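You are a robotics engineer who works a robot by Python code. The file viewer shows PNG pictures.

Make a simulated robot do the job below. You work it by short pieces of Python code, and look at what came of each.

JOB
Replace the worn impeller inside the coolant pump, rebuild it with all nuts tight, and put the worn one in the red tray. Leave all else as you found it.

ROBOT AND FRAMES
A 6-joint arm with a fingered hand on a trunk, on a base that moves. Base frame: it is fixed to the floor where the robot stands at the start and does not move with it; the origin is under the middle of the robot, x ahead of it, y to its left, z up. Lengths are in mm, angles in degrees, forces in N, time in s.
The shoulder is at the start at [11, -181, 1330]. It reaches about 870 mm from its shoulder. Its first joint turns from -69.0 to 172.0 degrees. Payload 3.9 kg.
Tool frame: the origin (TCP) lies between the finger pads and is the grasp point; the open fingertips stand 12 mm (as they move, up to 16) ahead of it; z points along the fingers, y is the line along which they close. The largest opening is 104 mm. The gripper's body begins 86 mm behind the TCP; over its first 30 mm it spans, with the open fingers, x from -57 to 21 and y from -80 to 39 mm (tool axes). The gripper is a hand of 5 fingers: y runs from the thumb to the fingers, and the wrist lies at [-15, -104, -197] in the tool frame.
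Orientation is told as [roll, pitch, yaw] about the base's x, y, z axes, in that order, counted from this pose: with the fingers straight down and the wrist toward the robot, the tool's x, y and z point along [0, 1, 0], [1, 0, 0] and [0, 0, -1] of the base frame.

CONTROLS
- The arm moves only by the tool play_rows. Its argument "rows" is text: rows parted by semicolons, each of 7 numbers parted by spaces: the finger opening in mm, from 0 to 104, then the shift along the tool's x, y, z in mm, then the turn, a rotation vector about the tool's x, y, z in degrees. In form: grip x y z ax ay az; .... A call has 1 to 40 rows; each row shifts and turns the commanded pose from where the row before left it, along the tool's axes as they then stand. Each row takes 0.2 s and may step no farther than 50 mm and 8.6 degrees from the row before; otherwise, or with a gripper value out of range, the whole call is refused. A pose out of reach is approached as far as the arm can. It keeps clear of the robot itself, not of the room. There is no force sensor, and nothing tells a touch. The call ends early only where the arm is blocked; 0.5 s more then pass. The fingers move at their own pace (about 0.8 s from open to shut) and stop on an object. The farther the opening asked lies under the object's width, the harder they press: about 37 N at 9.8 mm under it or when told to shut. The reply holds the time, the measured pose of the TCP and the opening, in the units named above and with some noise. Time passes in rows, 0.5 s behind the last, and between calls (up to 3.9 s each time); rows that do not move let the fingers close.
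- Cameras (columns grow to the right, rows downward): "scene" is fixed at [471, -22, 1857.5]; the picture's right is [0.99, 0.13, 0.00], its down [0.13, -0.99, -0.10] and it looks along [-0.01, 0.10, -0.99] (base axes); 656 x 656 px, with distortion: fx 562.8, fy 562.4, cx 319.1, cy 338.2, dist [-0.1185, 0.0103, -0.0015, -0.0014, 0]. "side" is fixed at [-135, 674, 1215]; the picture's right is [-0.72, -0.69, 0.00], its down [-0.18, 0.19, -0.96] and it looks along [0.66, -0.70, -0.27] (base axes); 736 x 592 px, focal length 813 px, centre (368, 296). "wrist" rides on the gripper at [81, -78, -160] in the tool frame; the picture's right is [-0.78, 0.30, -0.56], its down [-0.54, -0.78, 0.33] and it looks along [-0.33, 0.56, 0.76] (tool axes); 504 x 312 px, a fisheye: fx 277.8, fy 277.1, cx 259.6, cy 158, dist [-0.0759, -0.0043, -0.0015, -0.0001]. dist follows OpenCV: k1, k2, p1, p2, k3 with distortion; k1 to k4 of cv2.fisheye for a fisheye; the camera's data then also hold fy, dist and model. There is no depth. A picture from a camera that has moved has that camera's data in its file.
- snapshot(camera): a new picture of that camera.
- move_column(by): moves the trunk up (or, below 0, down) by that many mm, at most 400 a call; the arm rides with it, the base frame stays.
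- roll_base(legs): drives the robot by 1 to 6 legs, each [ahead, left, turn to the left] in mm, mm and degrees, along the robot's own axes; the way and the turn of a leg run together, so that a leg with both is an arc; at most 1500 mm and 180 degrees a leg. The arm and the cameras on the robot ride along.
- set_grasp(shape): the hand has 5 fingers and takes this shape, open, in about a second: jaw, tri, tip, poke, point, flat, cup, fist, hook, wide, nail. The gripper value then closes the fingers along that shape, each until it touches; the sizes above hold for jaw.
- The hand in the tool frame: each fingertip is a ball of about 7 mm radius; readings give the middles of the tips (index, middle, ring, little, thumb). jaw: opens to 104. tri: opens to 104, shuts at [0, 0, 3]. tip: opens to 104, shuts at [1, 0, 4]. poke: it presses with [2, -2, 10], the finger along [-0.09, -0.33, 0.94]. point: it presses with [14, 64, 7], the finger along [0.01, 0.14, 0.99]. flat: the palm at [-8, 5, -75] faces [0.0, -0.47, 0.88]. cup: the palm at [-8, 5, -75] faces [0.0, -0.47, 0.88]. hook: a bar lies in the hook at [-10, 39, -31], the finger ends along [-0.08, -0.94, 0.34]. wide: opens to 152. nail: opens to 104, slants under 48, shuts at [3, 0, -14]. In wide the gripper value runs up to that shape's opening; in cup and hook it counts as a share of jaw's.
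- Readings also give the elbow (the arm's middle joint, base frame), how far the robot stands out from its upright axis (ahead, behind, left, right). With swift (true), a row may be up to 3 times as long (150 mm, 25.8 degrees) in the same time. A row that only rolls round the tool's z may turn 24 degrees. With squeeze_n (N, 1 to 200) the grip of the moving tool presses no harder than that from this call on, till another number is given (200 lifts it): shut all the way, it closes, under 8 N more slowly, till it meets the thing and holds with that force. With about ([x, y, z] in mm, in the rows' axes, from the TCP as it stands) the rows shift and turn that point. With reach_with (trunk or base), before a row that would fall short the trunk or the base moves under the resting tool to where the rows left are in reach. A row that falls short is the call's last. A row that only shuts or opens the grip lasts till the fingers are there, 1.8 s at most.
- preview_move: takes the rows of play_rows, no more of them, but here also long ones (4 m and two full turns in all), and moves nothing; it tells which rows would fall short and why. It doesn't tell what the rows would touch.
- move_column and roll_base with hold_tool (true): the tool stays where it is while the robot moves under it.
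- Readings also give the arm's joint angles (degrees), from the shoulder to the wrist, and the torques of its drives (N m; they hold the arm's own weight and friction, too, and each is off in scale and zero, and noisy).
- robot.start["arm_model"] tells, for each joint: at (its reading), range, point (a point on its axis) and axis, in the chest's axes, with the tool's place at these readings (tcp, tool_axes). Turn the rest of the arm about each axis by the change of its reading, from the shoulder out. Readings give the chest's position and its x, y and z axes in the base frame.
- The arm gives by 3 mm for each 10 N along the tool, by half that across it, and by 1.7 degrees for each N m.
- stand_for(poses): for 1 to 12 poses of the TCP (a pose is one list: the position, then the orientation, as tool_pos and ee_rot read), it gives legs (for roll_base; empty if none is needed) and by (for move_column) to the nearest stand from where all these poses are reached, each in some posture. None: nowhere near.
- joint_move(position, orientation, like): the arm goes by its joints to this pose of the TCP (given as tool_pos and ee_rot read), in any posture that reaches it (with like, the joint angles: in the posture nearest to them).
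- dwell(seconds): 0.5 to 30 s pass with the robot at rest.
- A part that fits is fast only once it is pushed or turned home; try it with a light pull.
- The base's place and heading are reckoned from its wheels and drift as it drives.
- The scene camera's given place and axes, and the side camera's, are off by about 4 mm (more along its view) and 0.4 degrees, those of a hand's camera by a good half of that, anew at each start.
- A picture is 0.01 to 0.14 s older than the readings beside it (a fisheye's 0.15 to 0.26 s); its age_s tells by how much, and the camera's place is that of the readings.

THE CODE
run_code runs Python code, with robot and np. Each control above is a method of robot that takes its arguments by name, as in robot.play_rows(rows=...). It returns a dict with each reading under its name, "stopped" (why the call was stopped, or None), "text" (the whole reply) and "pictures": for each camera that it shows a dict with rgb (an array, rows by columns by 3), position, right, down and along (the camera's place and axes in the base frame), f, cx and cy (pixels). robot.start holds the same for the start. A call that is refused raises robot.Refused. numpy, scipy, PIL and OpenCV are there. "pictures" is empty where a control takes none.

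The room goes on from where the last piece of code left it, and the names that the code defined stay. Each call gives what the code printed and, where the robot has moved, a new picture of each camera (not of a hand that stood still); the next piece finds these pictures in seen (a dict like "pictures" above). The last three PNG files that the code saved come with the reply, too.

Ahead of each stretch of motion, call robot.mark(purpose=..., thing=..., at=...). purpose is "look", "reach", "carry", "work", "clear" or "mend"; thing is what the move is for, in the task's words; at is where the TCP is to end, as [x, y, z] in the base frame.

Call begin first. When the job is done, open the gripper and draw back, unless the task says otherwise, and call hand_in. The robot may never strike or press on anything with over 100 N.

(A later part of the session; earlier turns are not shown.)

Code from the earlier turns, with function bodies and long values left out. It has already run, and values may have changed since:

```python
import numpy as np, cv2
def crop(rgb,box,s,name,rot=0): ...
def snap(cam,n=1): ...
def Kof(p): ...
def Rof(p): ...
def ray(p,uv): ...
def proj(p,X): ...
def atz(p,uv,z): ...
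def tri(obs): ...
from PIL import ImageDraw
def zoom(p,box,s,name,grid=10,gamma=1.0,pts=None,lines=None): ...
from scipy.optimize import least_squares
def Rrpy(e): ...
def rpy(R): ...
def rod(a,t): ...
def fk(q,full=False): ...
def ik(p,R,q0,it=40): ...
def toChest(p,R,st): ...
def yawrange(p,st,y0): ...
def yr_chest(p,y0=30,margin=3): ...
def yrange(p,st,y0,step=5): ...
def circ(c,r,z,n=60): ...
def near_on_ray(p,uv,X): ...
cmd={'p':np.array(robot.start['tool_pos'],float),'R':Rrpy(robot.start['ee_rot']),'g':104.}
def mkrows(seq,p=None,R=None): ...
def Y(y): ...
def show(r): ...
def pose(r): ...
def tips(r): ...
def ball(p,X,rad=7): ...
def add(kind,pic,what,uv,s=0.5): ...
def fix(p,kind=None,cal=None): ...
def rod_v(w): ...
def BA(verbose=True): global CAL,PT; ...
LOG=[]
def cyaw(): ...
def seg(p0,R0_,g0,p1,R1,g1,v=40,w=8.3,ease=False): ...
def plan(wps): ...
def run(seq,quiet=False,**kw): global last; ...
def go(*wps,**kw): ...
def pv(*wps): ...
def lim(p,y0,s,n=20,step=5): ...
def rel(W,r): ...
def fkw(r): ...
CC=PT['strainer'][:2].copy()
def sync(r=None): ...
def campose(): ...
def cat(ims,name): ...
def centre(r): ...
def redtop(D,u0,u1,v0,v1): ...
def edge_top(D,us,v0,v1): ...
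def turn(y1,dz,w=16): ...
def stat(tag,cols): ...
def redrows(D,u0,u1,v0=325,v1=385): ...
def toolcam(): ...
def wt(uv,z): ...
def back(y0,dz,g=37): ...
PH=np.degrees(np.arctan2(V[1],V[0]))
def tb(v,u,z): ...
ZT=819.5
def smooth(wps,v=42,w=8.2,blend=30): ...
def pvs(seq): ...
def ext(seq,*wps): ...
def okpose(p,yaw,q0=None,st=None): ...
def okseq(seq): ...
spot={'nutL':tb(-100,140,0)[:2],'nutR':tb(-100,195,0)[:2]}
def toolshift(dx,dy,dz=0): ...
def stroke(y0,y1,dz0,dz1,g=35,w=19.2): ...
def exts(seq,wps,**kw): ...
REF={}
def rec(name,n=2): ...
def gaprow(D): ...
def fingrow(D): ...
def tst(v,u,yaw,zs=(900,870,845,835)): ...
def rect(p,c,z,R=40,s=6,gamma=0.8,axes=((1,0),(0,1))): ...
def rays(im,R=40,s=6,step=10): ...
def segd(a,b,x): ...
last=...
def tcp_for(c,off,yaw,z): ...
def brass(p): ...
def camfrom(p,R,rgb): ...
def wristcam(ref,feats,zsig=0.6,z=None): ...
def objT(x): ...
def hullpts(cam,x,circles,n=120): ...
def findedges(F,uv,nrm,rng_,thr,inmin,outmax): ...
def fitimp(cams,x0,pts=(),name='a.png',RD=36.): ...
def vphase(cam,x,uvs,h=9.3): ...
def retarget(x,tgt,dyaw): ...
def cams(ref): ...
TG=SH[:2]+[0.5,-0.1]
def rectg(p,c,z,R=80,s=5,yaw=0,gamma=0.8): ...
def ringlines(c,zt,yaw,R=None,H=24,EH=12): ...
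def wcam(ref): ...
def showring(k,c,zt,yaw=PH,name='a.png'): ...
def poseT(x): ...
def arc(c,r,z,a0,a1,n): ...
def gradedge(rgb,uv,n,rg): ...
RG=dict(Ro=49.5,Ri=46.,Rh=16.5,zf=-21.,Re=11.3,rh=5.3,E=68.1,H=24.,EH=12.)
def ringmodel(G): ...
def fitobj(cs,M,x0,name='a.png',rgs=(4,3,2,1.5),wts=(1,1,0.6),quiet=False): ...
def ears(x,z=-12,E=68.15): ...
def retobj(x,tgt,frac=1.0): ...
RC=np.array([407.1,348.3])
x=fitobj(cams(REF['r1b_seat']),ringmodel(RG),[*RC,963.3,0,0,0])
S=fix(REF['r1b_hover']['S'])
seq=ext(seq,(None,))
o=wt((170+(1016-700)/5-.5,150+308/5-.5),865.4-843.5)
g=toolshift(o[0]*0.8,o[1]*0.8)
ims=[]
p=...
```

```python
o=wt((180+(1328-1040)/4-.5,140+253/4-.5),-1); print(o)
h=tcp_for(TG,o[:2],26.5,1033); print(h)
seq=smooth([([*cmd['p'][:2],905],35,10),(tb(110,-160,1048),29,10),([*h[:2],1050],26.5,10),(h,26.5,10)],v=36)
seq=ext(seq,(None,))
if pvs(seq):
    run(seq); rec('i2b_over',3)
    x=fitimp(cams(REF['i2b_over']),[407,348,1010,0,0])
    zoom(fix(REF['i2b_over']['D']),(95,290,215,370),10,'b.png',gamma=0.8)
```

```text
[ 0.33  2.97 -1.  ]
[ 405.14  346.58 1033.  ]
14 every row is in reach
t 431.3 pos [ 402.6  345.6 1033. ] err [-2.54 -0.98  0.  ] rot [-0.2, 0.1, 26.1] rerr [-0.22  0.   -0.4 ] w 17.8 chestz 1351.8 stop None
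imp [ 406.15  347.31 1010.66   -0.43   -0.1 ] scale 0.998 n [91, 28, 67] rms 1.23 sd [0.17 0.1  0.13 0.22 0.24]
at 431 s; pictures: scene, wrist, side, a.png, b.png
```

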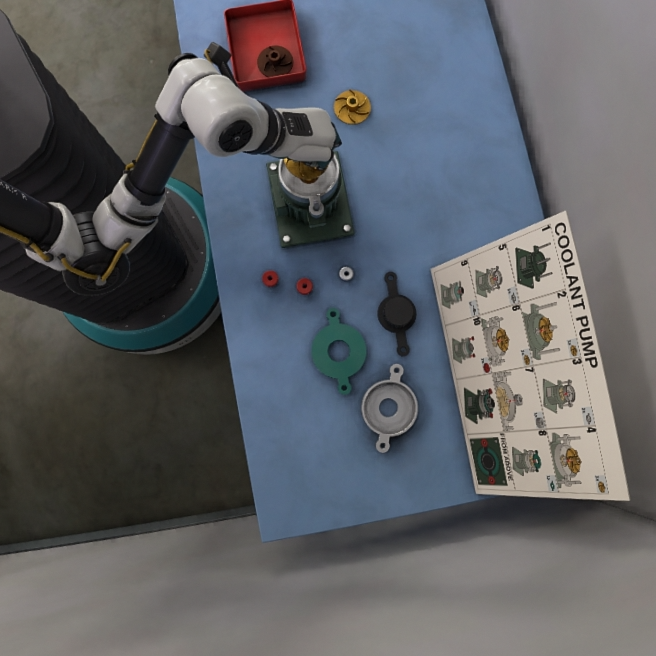

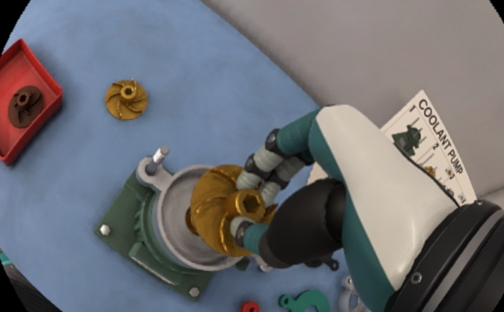

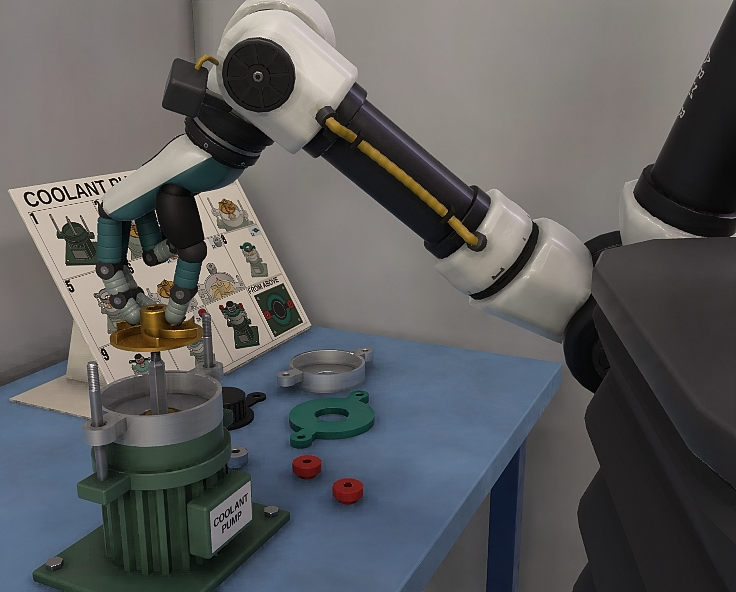

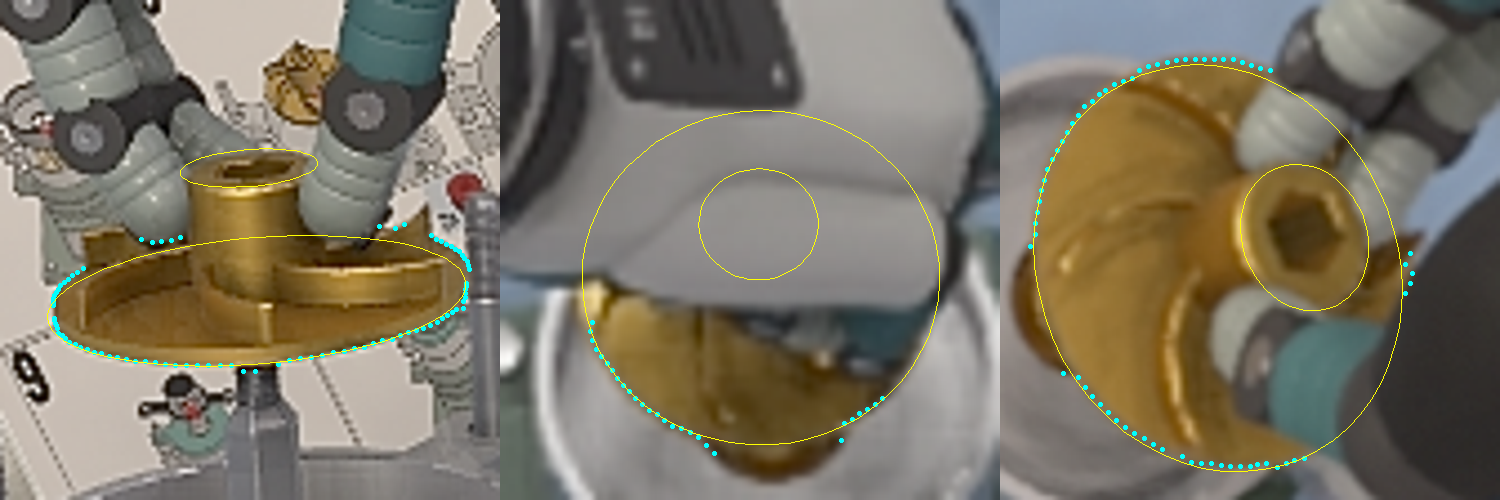

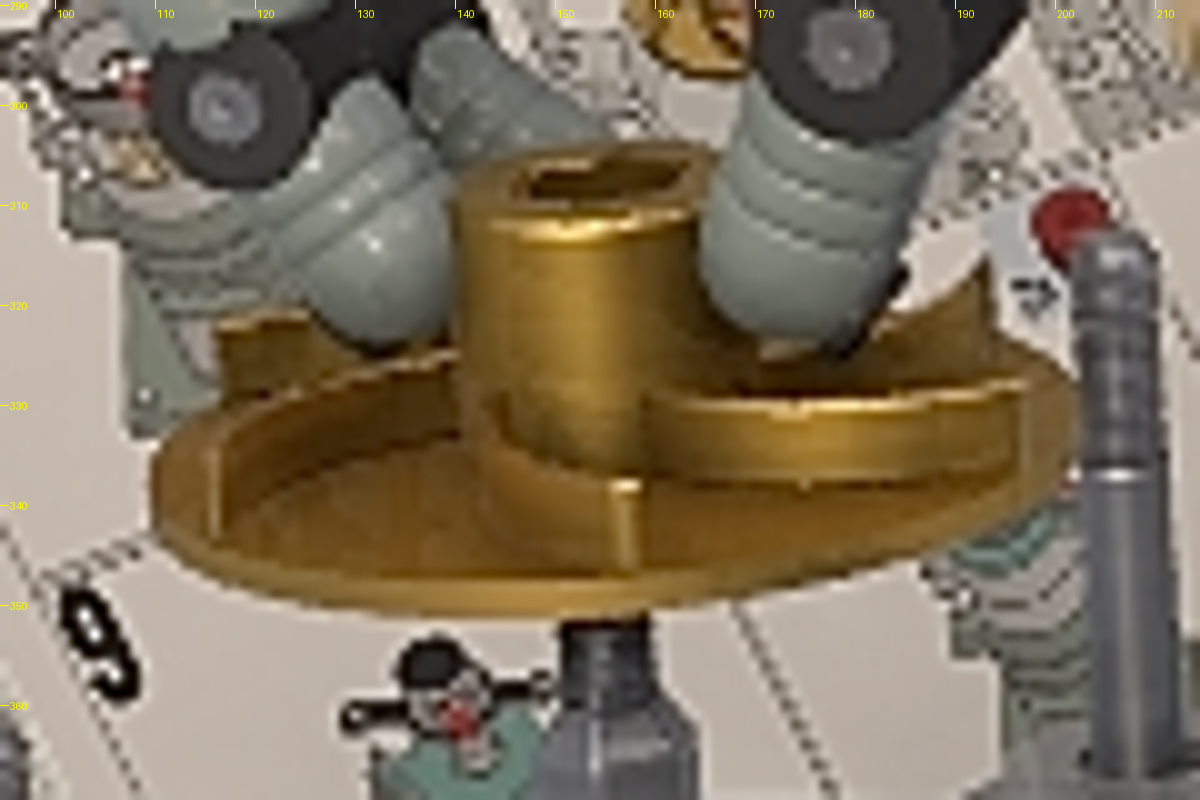

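```python
d=fix(REF['i2b_over']['D'])
ph=vphase(d,x,[(156.5,337.6),(115.3,333.7),(196.5,327.6),(192.5,315.3),(116,321.5)]); print(ph,TG)
dy=35-ph[0][0]; dy=float(np.clip(dy,-6,6))
p1,R1=retarget(x,[*TG,1005.5],dy); print(p1,rpy(R1),dy)
go((p1,R1,None,3,2),(p1-[0,0,10],None,None,3.4),(None,))
rec('i2b_stub',3)
x=fitimp(cams(REF['i2b_stub']),[*TG,995.5,0,0])
zoom(fix(REF['i2b_stub']['D']),(95,305,215,385),10,'b.png',gamma=0.8)
```

```text
[(np.float64(30.4), np.float64(35.0), np.float64(10.1)), (np.float64(32.6), np.float64(35.0), np.float64(10.8)), (np.float64(32.7), np.float64(35.0), np.float64(9.2)), (np.float64(29.4), np.float64(35.0), np.float64(9.4)), (np.float64(27.7), np.float64(35.0), np.float64(9.0))] [407.65 348.2 ]
[ 406.76  347.22 1027.84] [ 0.43 -0.1  31.1 ] 4.600000000000001
t 432.9 pos [ 407.3  347.  1019.2] err [ 0.54 -0.22  1.36] rot [0.2, 0.1, 30.6] rerr [-0.3   0.06 -0.5 ] w 17.8 chestz 1351.8 stop None
imp [407.88 348.48 995.63  -0.19   0.57] scale 1.0 n [85, 40, 69] rms 0.98 sd [0.13 0.08 0.12 0.21 0.23]
at 433 s; pictures: scene, wrist, side, a.png, b.png
```

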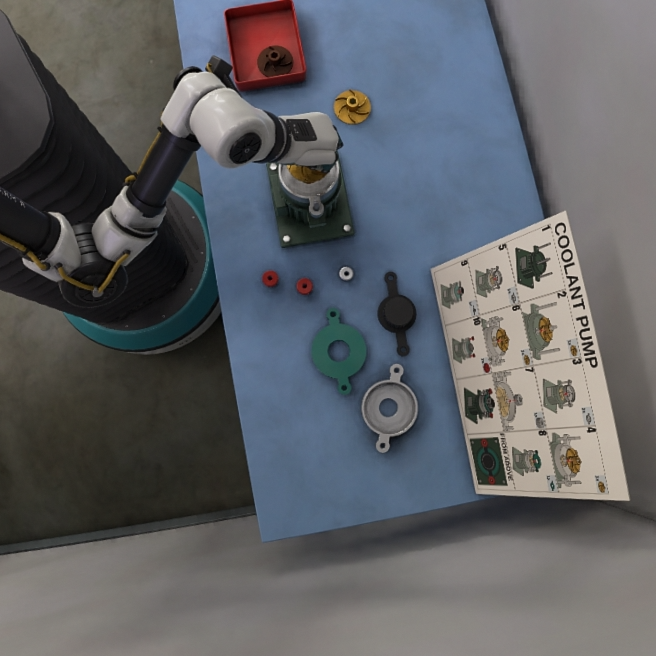

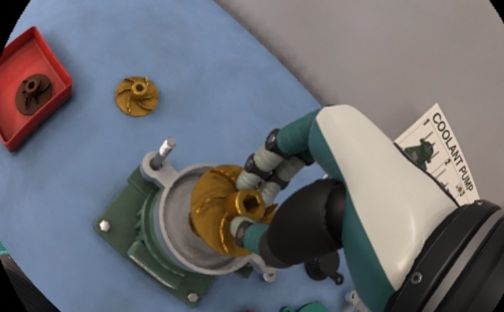

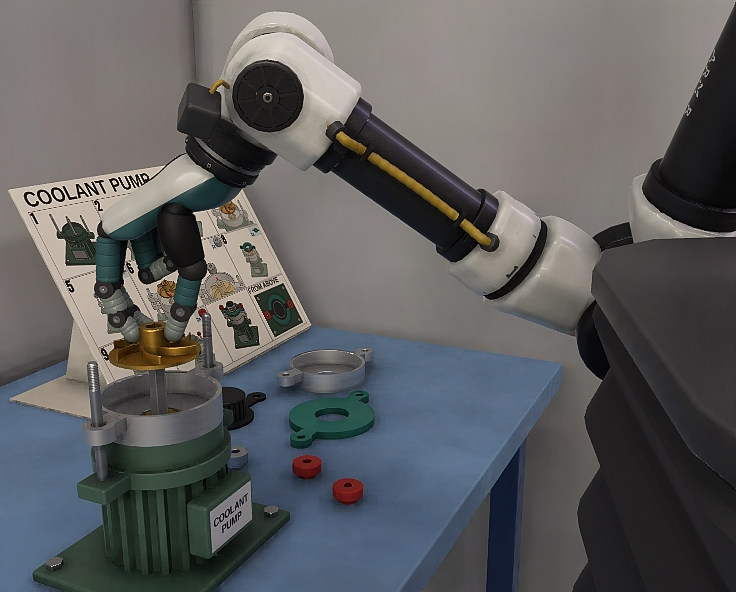

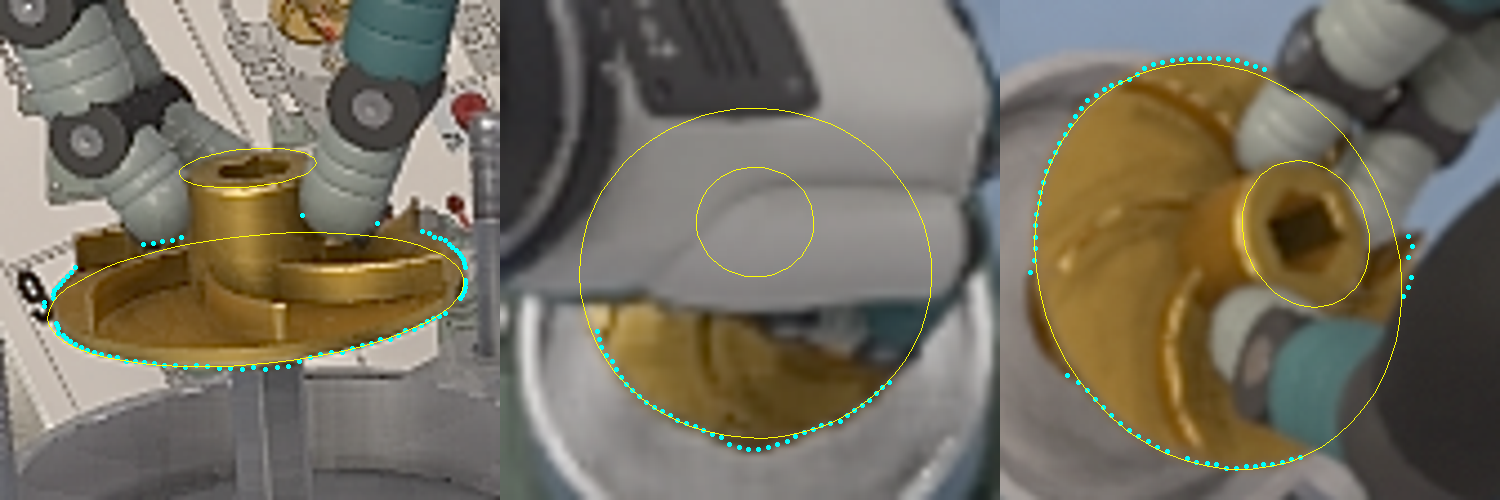

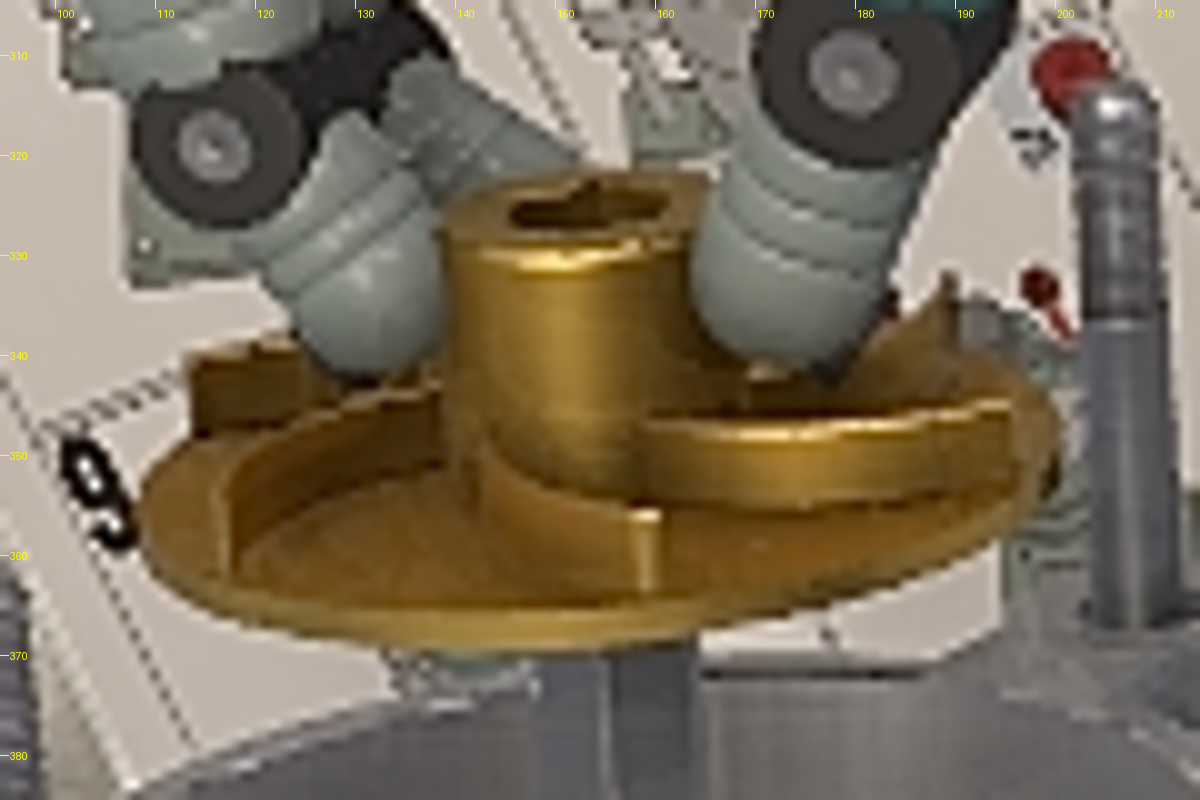

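```python
d=fix(REF['i2b_stub']['D'])
ph=vphase(d,x,[(158.7,355.5),(116.7,352),(195,344.5),(189,331.5),(112.8,339.8)]); print(ph)
p1=cmd['p']+[-0.2,-0.2,-13]
go((p1,None,None,2.7),(None,))
rec('i2b_hex',3)
x=fitimp(cams(REF['i2b_hex']),[*TG,982.6,0,0])
zoom(fix(REF['i2b_hex']['D']),(95,320,215,400),10,'b.png',gamma=0.8)
```

```text
[(np.float64(34.6), np.float64(35.0), np.float64(10.0)), (np.float64(37.8), np.float64(35.0), np.float64(11.5)), (np.float64(33.0), np.float64(35.0), np.float64(9.8)), (np.float64(34.1), np.float64(35.0), np.float64(9.9)), (np.float64(33.2), np.float64(35.0), np.float64(9.8))]
t 434.3 pos [ 405.5  346.7 1006.1] err [-1.06 -0.32  1.26] rot [0.2, 0.2, 30.6] rerr [-0.35  0.14 -0.5 ] w 17.3 chestz 1351.8 stop None
imp [407.27 348.45 983.26   0.32   0.1 ] scale 0.996 n [90, 41, 77] rms 0.75 sd [0.11 0.07 0.11 0.18 0.24]
at 434 s; pictures: scene, wrist, side, a.png, b.png
```

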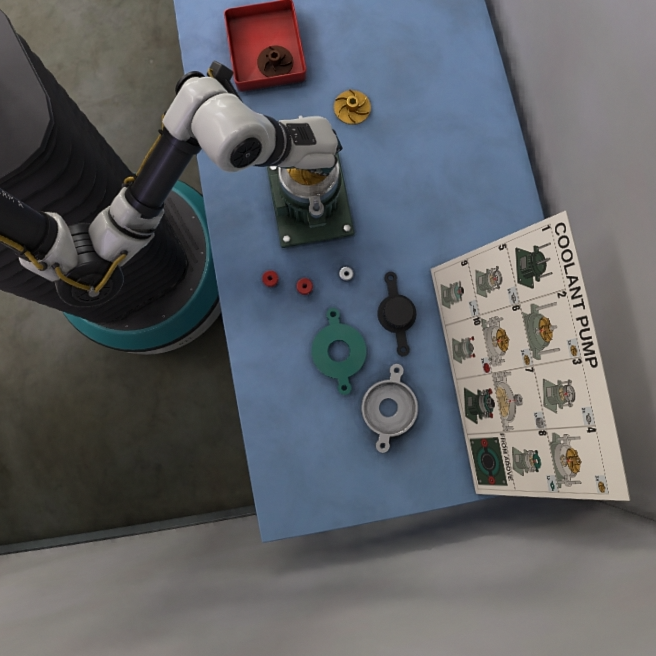

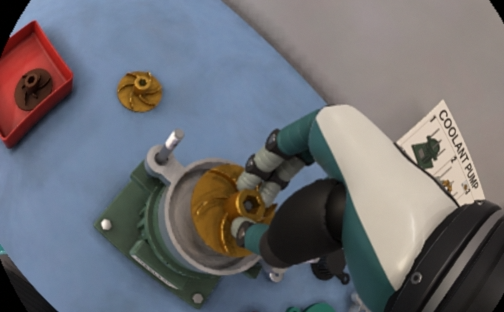

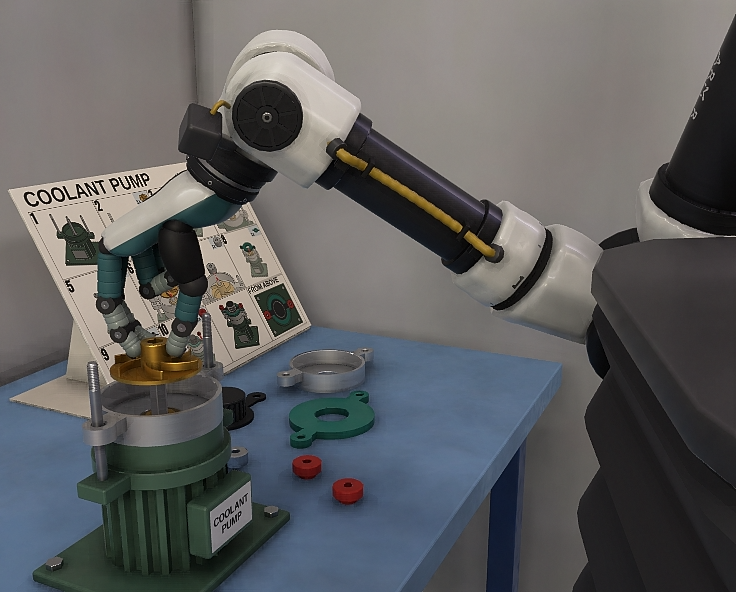

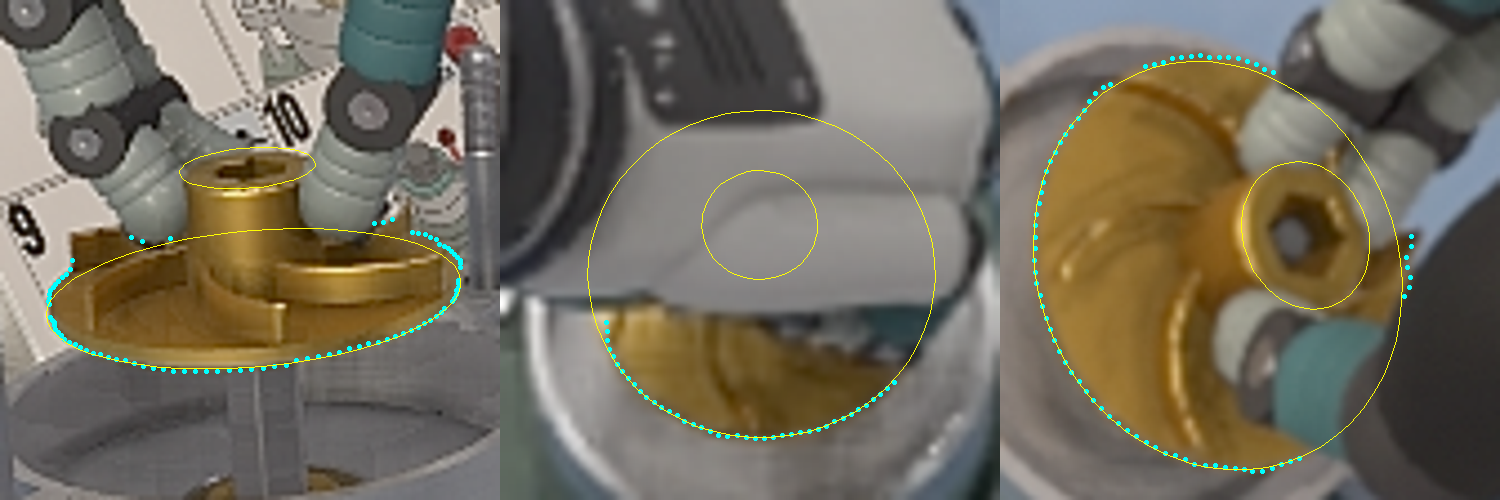

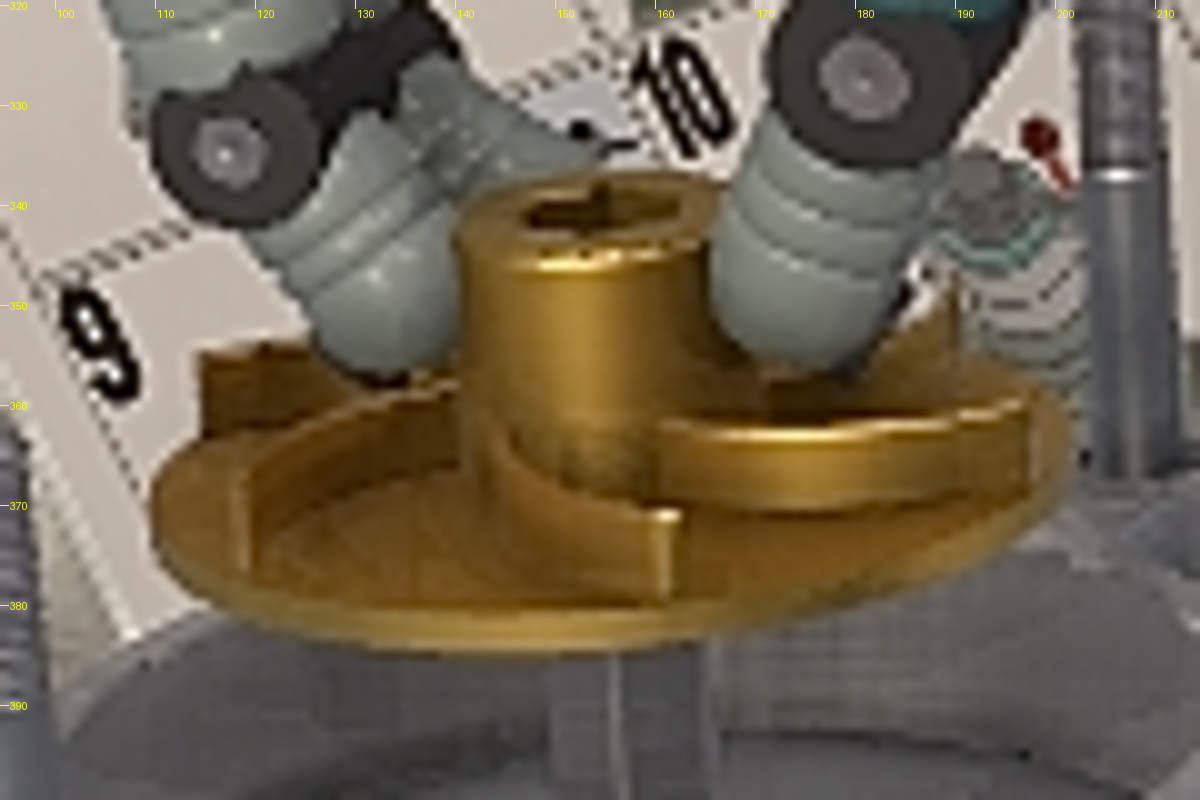

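```python
p=cmd['p'].copy()
go((p-[0,0,33],None,None,5.5),(p-[0,0,39],None,None,3),(None,))
rec('i2b_seat',3)
cat([zoom(REF['i2b_seat']['D'],(95,335,225,440),6,None,gamma=0.8),zoom(REF['i2_grip']['D'],(95,335,225,440),6,None,gamma=0.8)],'a.png')
```

```text
t 436.4 pos [405.7 347.3 968.2] err [-0.86  0.28  2.36] rot [0.2, 0.1, 30.6] rerr [-0.3   0.06 -0.5 ] w 18.3 chestz 1351.8 stop None
at 436 s; pictures: scene, wrist, side, a.png
```

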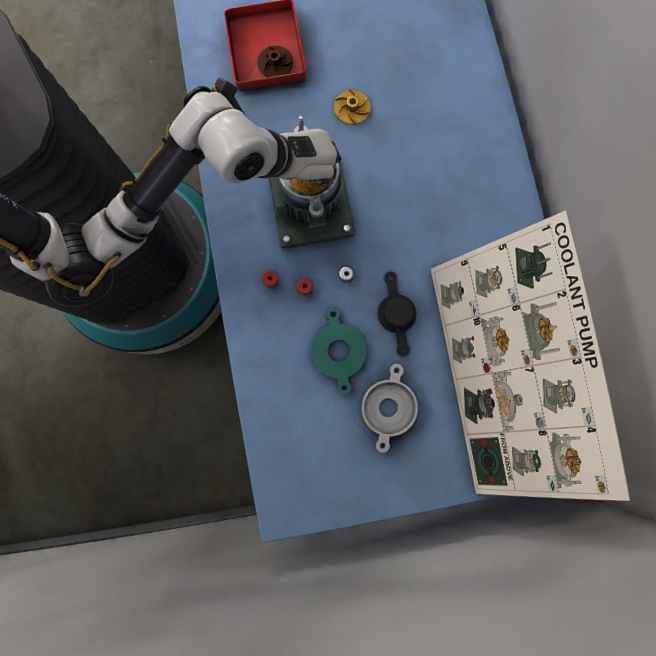

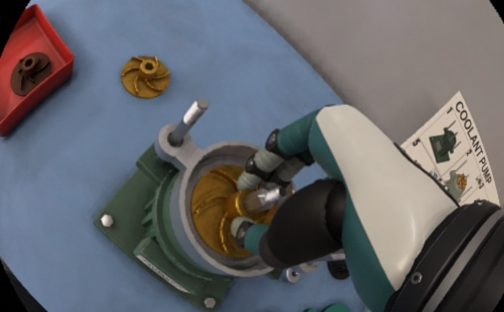

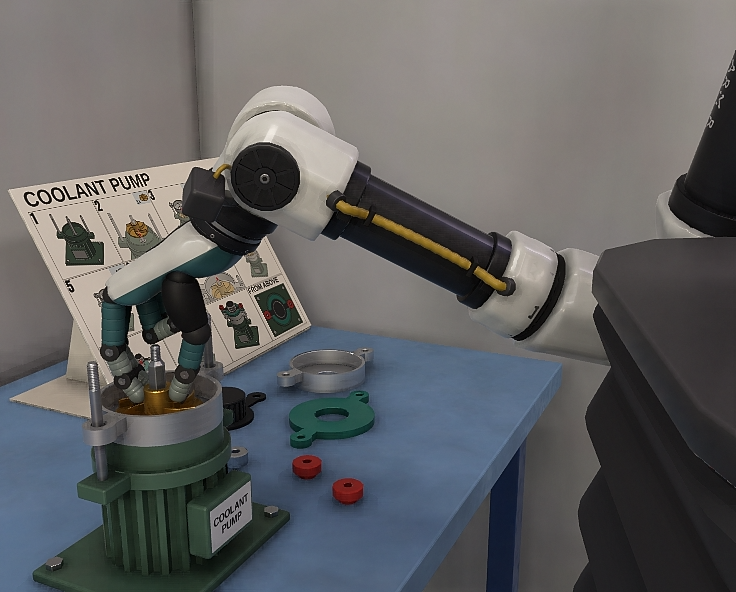

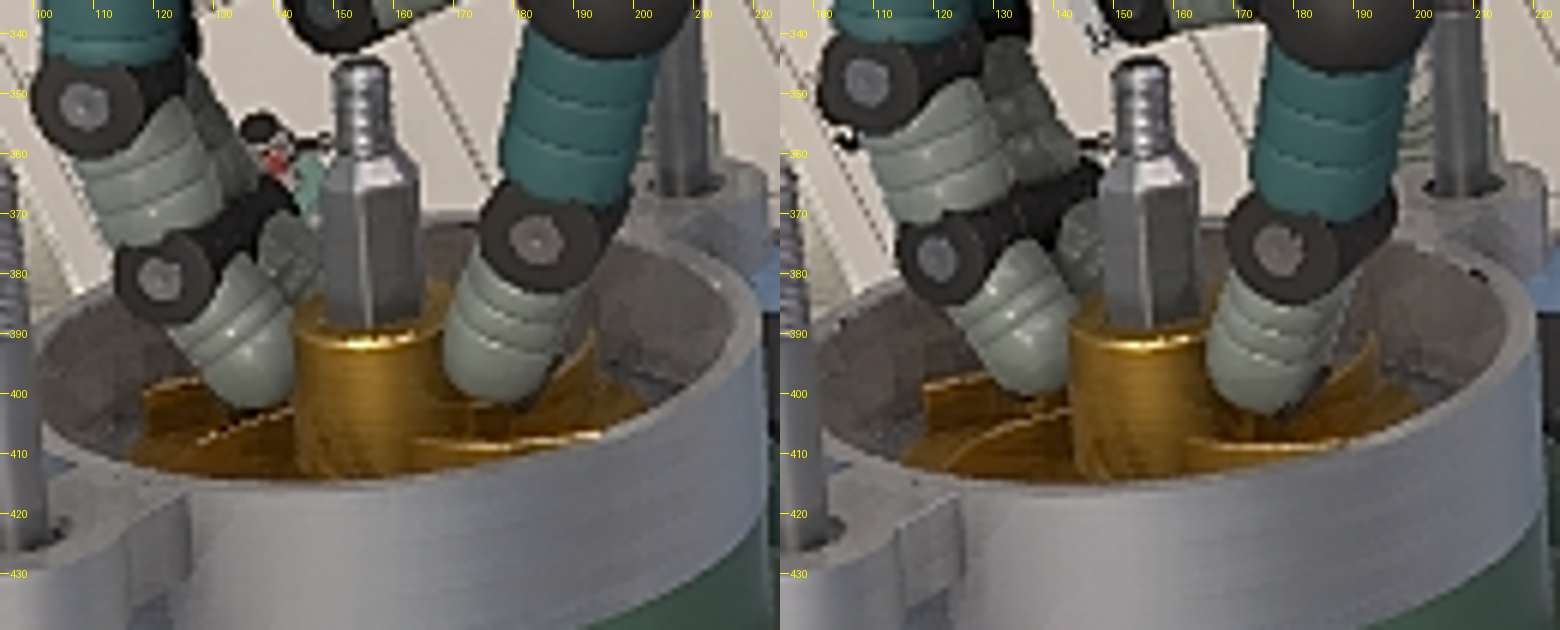

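```python
robot.mark(purpose='clear',thing='middle impeller',at=[406.6,347,1025])
run(plan([(None,None,37),(cmd['p']+[0,0,18],None,None,18),([406.8,347.2,1022],30,None,40)]),quiet=True)
robot.mark(purpose='reach',thing='upper ring (ring 2)',at=[*spot['r2'],841.5])
seq=smooth([([*CC,1048],28,45),(tb(100,190,1042),15,80),(tb(105,370,960),0,104),([*spot['r2'],890],-8,104),([*spot['r2'],863.7],-8,104)])
seq=ext(seq,(None,))
if pvs(seq):
    run(seq); rec('r2b_hover',2)
    ims=[]
    for k,c,zt,yw in (('r1b_hover',(500.6,70),852.5,PH),('r2b_hover',spot['r2'],843.5,-8)):
        w=wcam(REF[k]); ims.append(zoom(w,(130,110,370,312),3,None,grid=0,lines=[proj(w,l) for l in ringlines(c,zt,yw)]))
    cat(ims,'a.png')
    M=ringmodel(RG); E0=(np.zeros((0,3)),np.zeros((0,3)))
    xa=fitobj([wcam(REF['r1b_hover'])],[M[2]],[500.6,70,852.5,0,0,0],None)
    xb=fitobj([wcam(REF['r2b_hover'])],[M[2]],[*spot['r2'],843.5,0,0,-8-PH],'b.png')
```

```text
16 every row is in reach
t 442.8 pos [587.1 -51.  863.4] err [-1.21 -1.18 -0.3 ] rot [0.0, 0.0, -8.2] rerr [ 0.   0.  -0.2] w 99.0 chestz 1352.2 stop None
fit [498.12  69.87 855.99   1.61  -0.37   1.08] n [57] rms 0.65 sd [0.26 0.16 0.78 0.69 0.91 0.47]
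fit [589.66 -44.97 855.18   4.35  17.48 -18.42] n [20] rms 1.53 sd [0.51 0.37 1.68 1.21 1.11 1.01]
at 443 s; pictures: scene, wrist, side, a.png, b.png
```

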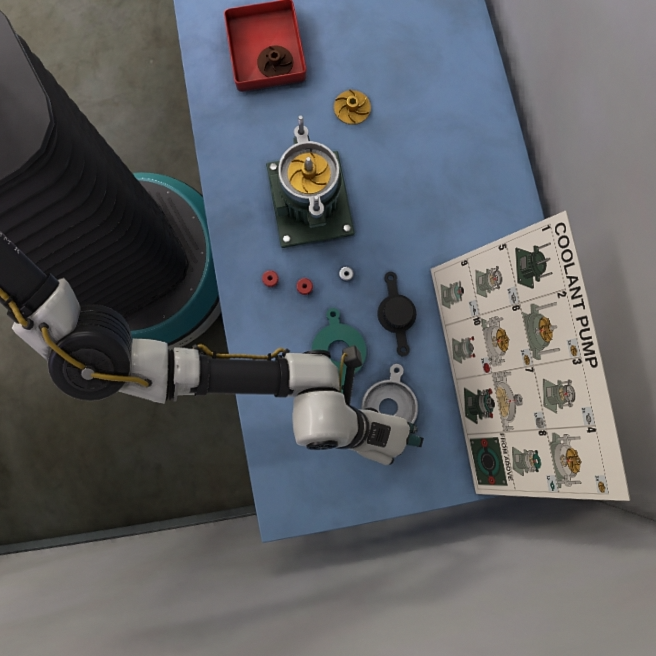

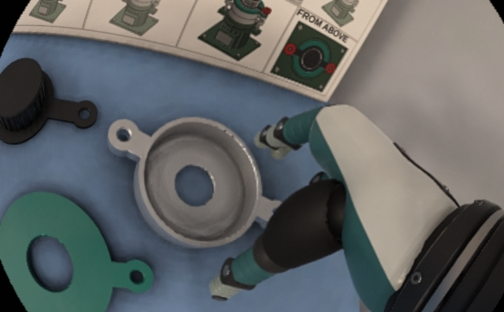

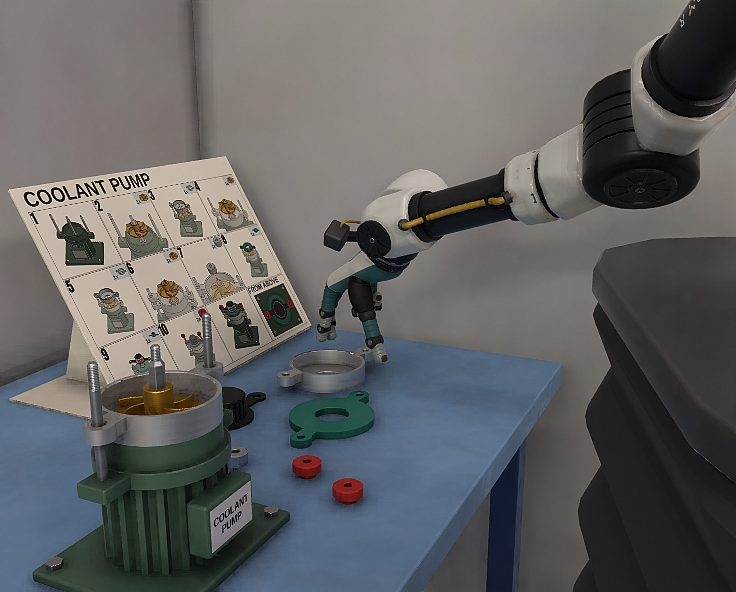

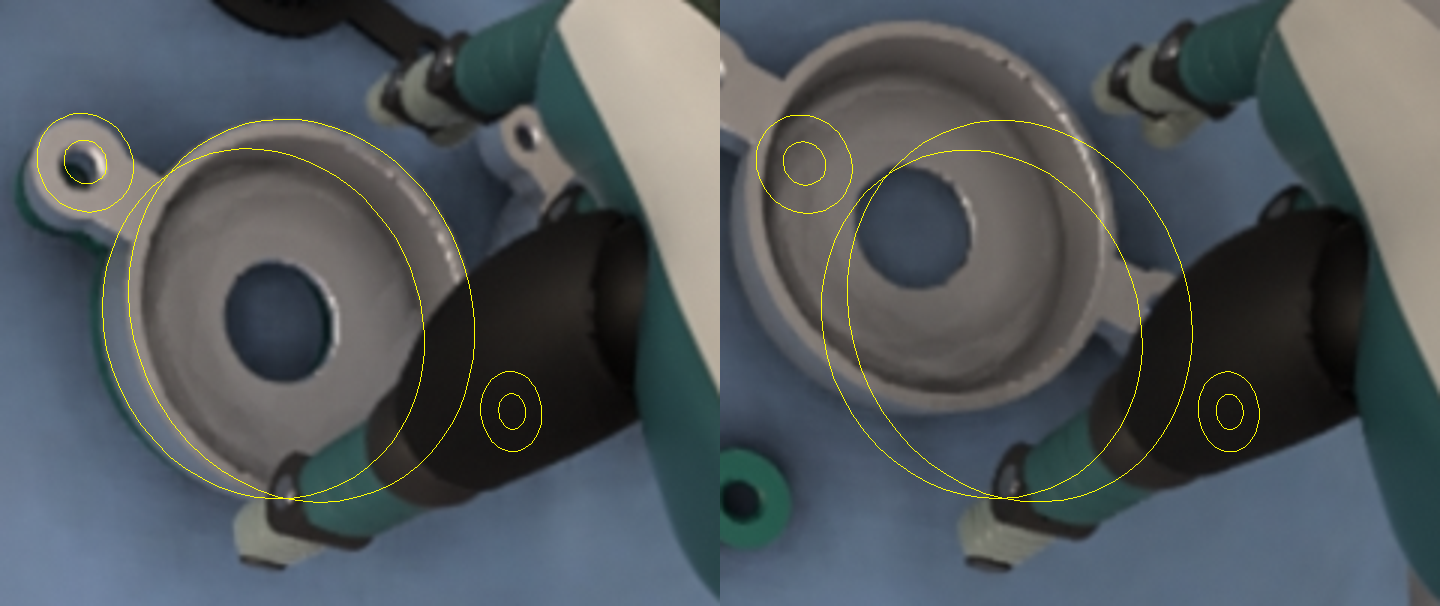

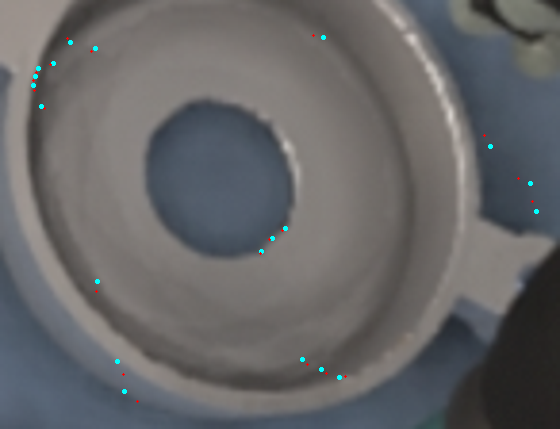

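```python
ims=[]
for k in ('r2_set','r2_left','i2_hover','r1_left','r2b_hover'):
    s=fix(REF[k]['S']); ims.append(zoom(s,(340,350,450,480),3,None,grid=0,lines=[proj(s,l) for l in ringlines(spot['r2'],843.5,-8)]))
cat(ims,'a.png')
ims=[]
for k in ('r2_set','r2_left'):
    ims.append(zoom(REF[k]['W'],(80,80,340,312),3,None,grid=0))
cat(ims,'b.png')
w=wcam(REF['r2b_hover'])
e=atz(w,(122.3,135),843.5); c=atz(w,(195,185.5),822.5); print(e,c,np.degrees(np.arctan2(*(e-c)[1::-1]))-90,np.linalg.norm((e-c)[:2]))
```

```text
[605.49  50.03 843.5 ] [603.36 -19.48 822.5 ] -1.7558852215208418 69.54697577276923
at 443 s; pictures: a.png, b.png
```

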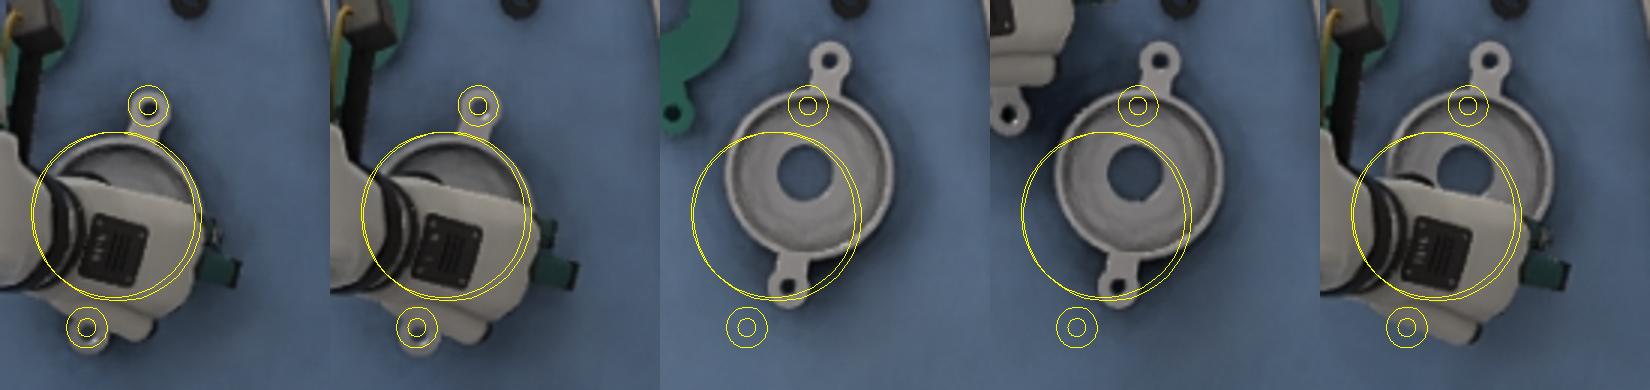

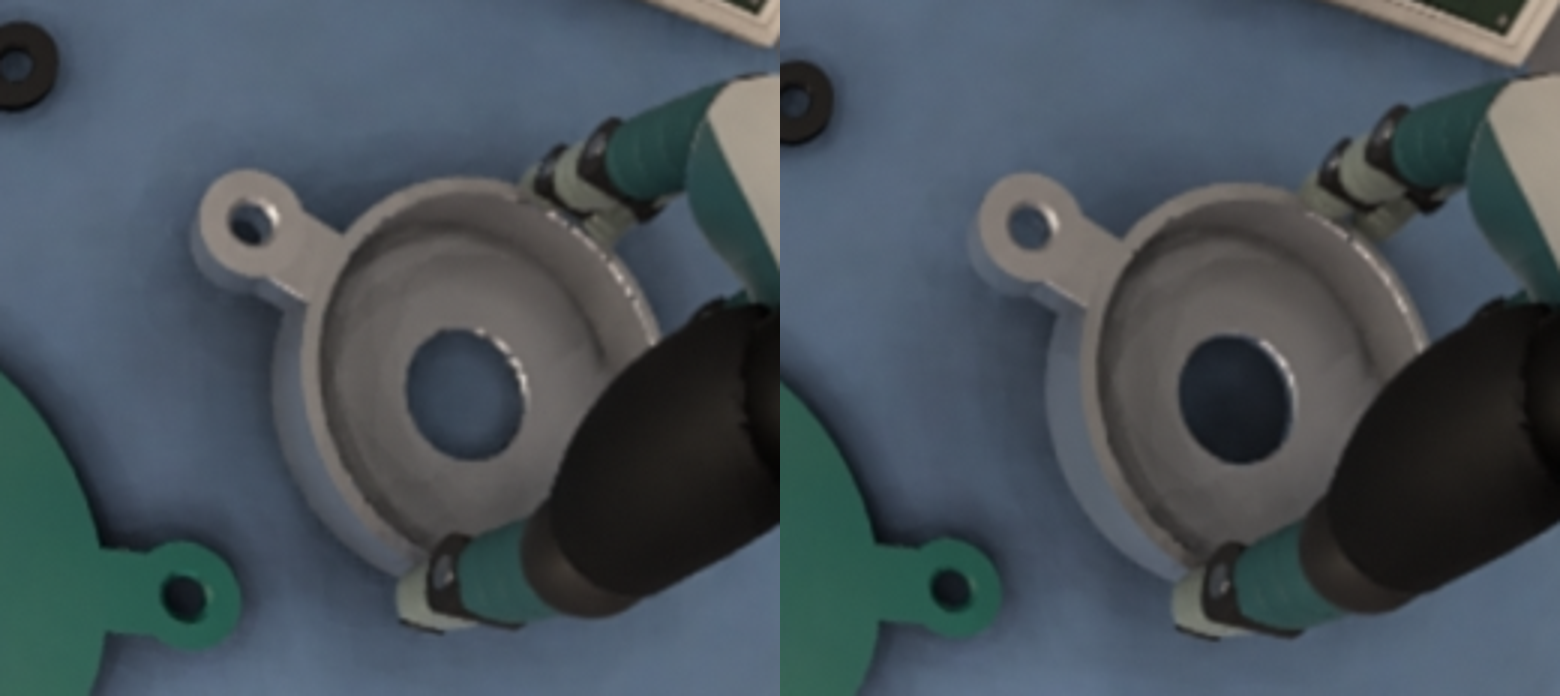

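```python
t0=REF['r2_set']['r']['time']
for c,r in LOG:
    if t0-2<=r['time']<=t0+9: print(r['time'],np.round(c['p'],1),round(float(c['g']),1),r['width'],np.round(np.array(r['fingertips'])[[0,1,4]],1).tolist())
for k in ('r1b_hover','r2b_hover','r1b_grip','r1_left','cov_left'): print(k,REF[k]['r']['width'],np.round(np.array(REF[k]['r']['fingertips'])[[0,1,4]],1).tolist())
M=ringmodel(RG)
def fitflat(cs,M,x0,name='a.png',rgs=(4,3,2,1.5),wts=(1,1,1)):
    x=np.array(x0,float)
    for rg in rgs:
        data=[]; c0,R=poseT(x)
        for c,(L,T),w in zip(cs,M,wts):
            uv=proj(c,c0+L@R.T); t=proj(c,c0+(L+0.2*T)@R.T)-uv; t/=np.linalg.norm(t,axis=1)[:,None]; n=np.c_[t[:,1],-t[:,0]]
            d,ok=gradedge(c['rgb'],uv,n,rg); data.append((c,L[ok],uv[ok]+d[ok,None]*n[ok],n[ok],w))
        def res(y):
            c0,R=poseT([y[0],y[1],x[2],0,0,y[2]]); return np.concatenate([w*((proj(c,c0+L@R.T).reshape(-1,2)-e)*n).sum(1)/0.5 for c,L,e,n,w in data if len(L)])
        s=least_squares(res,x[[0,1,5]],loss='soft_l1'); x[[0,1,5]]=s.x
    print('flat',np.round(x,2),'yaw',round(x[5]+PH,2),'n',[len(d[1]) for d in data],'rms',round(np.sqrt((s.fun**2).mean()),2)); 
    if name:
        c0,R=poseT(x); ims=[]
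        for (c,L,e,n,w) in data:
            uv=proj(c,c0+L@R.T); lo=(uv.min(0)-12).astype(int); hi=(uv.max(0)+12).astype(int); sc=600/max(hi-lo)
            im=zoom(c,(*lo,*hi),sc,None,grid=0,pts=e,gamma=0.8); dr=ImageDraw.Draw(im)
            for u,v in (uv-lo+.5)*sc: dr.ellipse([u-1,v-1,u+1,v+1],fill='red')
            ims.append(im)
        cat(ims,name)
    return x
xa=fitflat([wcam(REF['r1b_hover'])],[M[2]],[500.6,70,852.5,0,0,0],None)
xa=fitflat([wcam(REF['r2_hover'])],[M[2]],[*CC,987.3,0,0,0],None)
xb=fitflat([wcam(REF['r2b_hover'])],[M[2]],[603.4,-19,843.5,0,0,-1.8-PH])
```

```text
311.5 [588.3 -49.8 850. ] 80.0 94.9 [[8.3, 55.5, 3.8], [-8.7, 53.6, 3.7], [-0.8, -52.7, 3.6]]
312.5 [588.3 -49.8 843.7] 80.0 94.9 [[8.3, 55.5, 3.8], [-8.7, 53.6, 3.7], [-0.8, -52.7, 3.6]]
318.4 [588.3 -49.8 863.7] 104.0 94.8 [[7.6, 53.2, 4.1], [-9.6, 57.4, 4.4], [0.1, -55.1, 2.8]]
r1b_hover 101.8 [[7.9, 54.4, 4.1], [-8.8, 59.9, 4.3], [0.7, -59.8, 1.6]]
r2b_hover 99.0 [[8.9, 57.7, 2.5], [-8.1, 58.6, 4.0], [-0.1, -58.7, 1.0]]
r1b_grip 93.1 [[7.4, 52.5, 4.7], [-8.0, 52.4, 3.5], [-0.3, -55.9, 3.6]]
r1_left 100.8 [[8.3, 56.4, 3.9], [-9.0, 58.9, 4.1], [0.1, -60.2, 1.2]]
cov_left 101.3 [[8.7, 56.9, 3.2], [-8.2, 57.7, 3.7], [-0.3, -58.9, 1.4]]
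flat [499.58  70.26 852.5    0.     0.     0.24] yaw 18.81 n [55] rms 1.13
flat [406.7  349.93 987.3    0.     0.     0.22] yaw 18.8 n [43] rms 1.24
flat [603.43 -17.8  843.5    0.     0.   -21.78] yaw -3.2 n [55] rms 1.06
at 443 s; pictures: a.png
```

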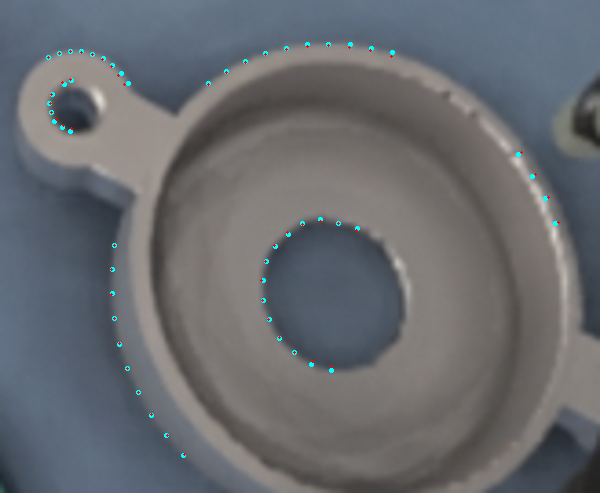

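```python
robot.mark(purpose='reach',thing='upper ring (ring 2)',at=[604.2,-17.9,841.5])
go(([604.2,-17.9,863.7],-3.4,104,18),(None,))
rec('r2b_hover',2)
xb=fitflat([wcam(REF['r2b_hover'])],[M[2]],[603.4,-17.8,843.5,0,0,-3.2-PH]); print(last['fingertips'])
```

```text
t 443.9 pos [603.3 -19.4 865.5] err [-0.9 -1.5  1.8] rot [0.1, 0.1, -3.9] rerr [ 0.11  0.09 -0.5 ] w 99.0 chestz 1352.2 stop None
flat [603.78 -17.92 843.5    0.     0.   -21.3 ] yaw -2.72 n [56] rms 0.88
[[8.9, 57.7, 2.5], [-8.1, 58.6, 4.0], [-24.2, -7.5, -55.7], [-36.8, -7.9, -62.3], [-0.1, -58.7, 1.0]]
at 444 s; pictures: scene, wrist, side, a.png
```

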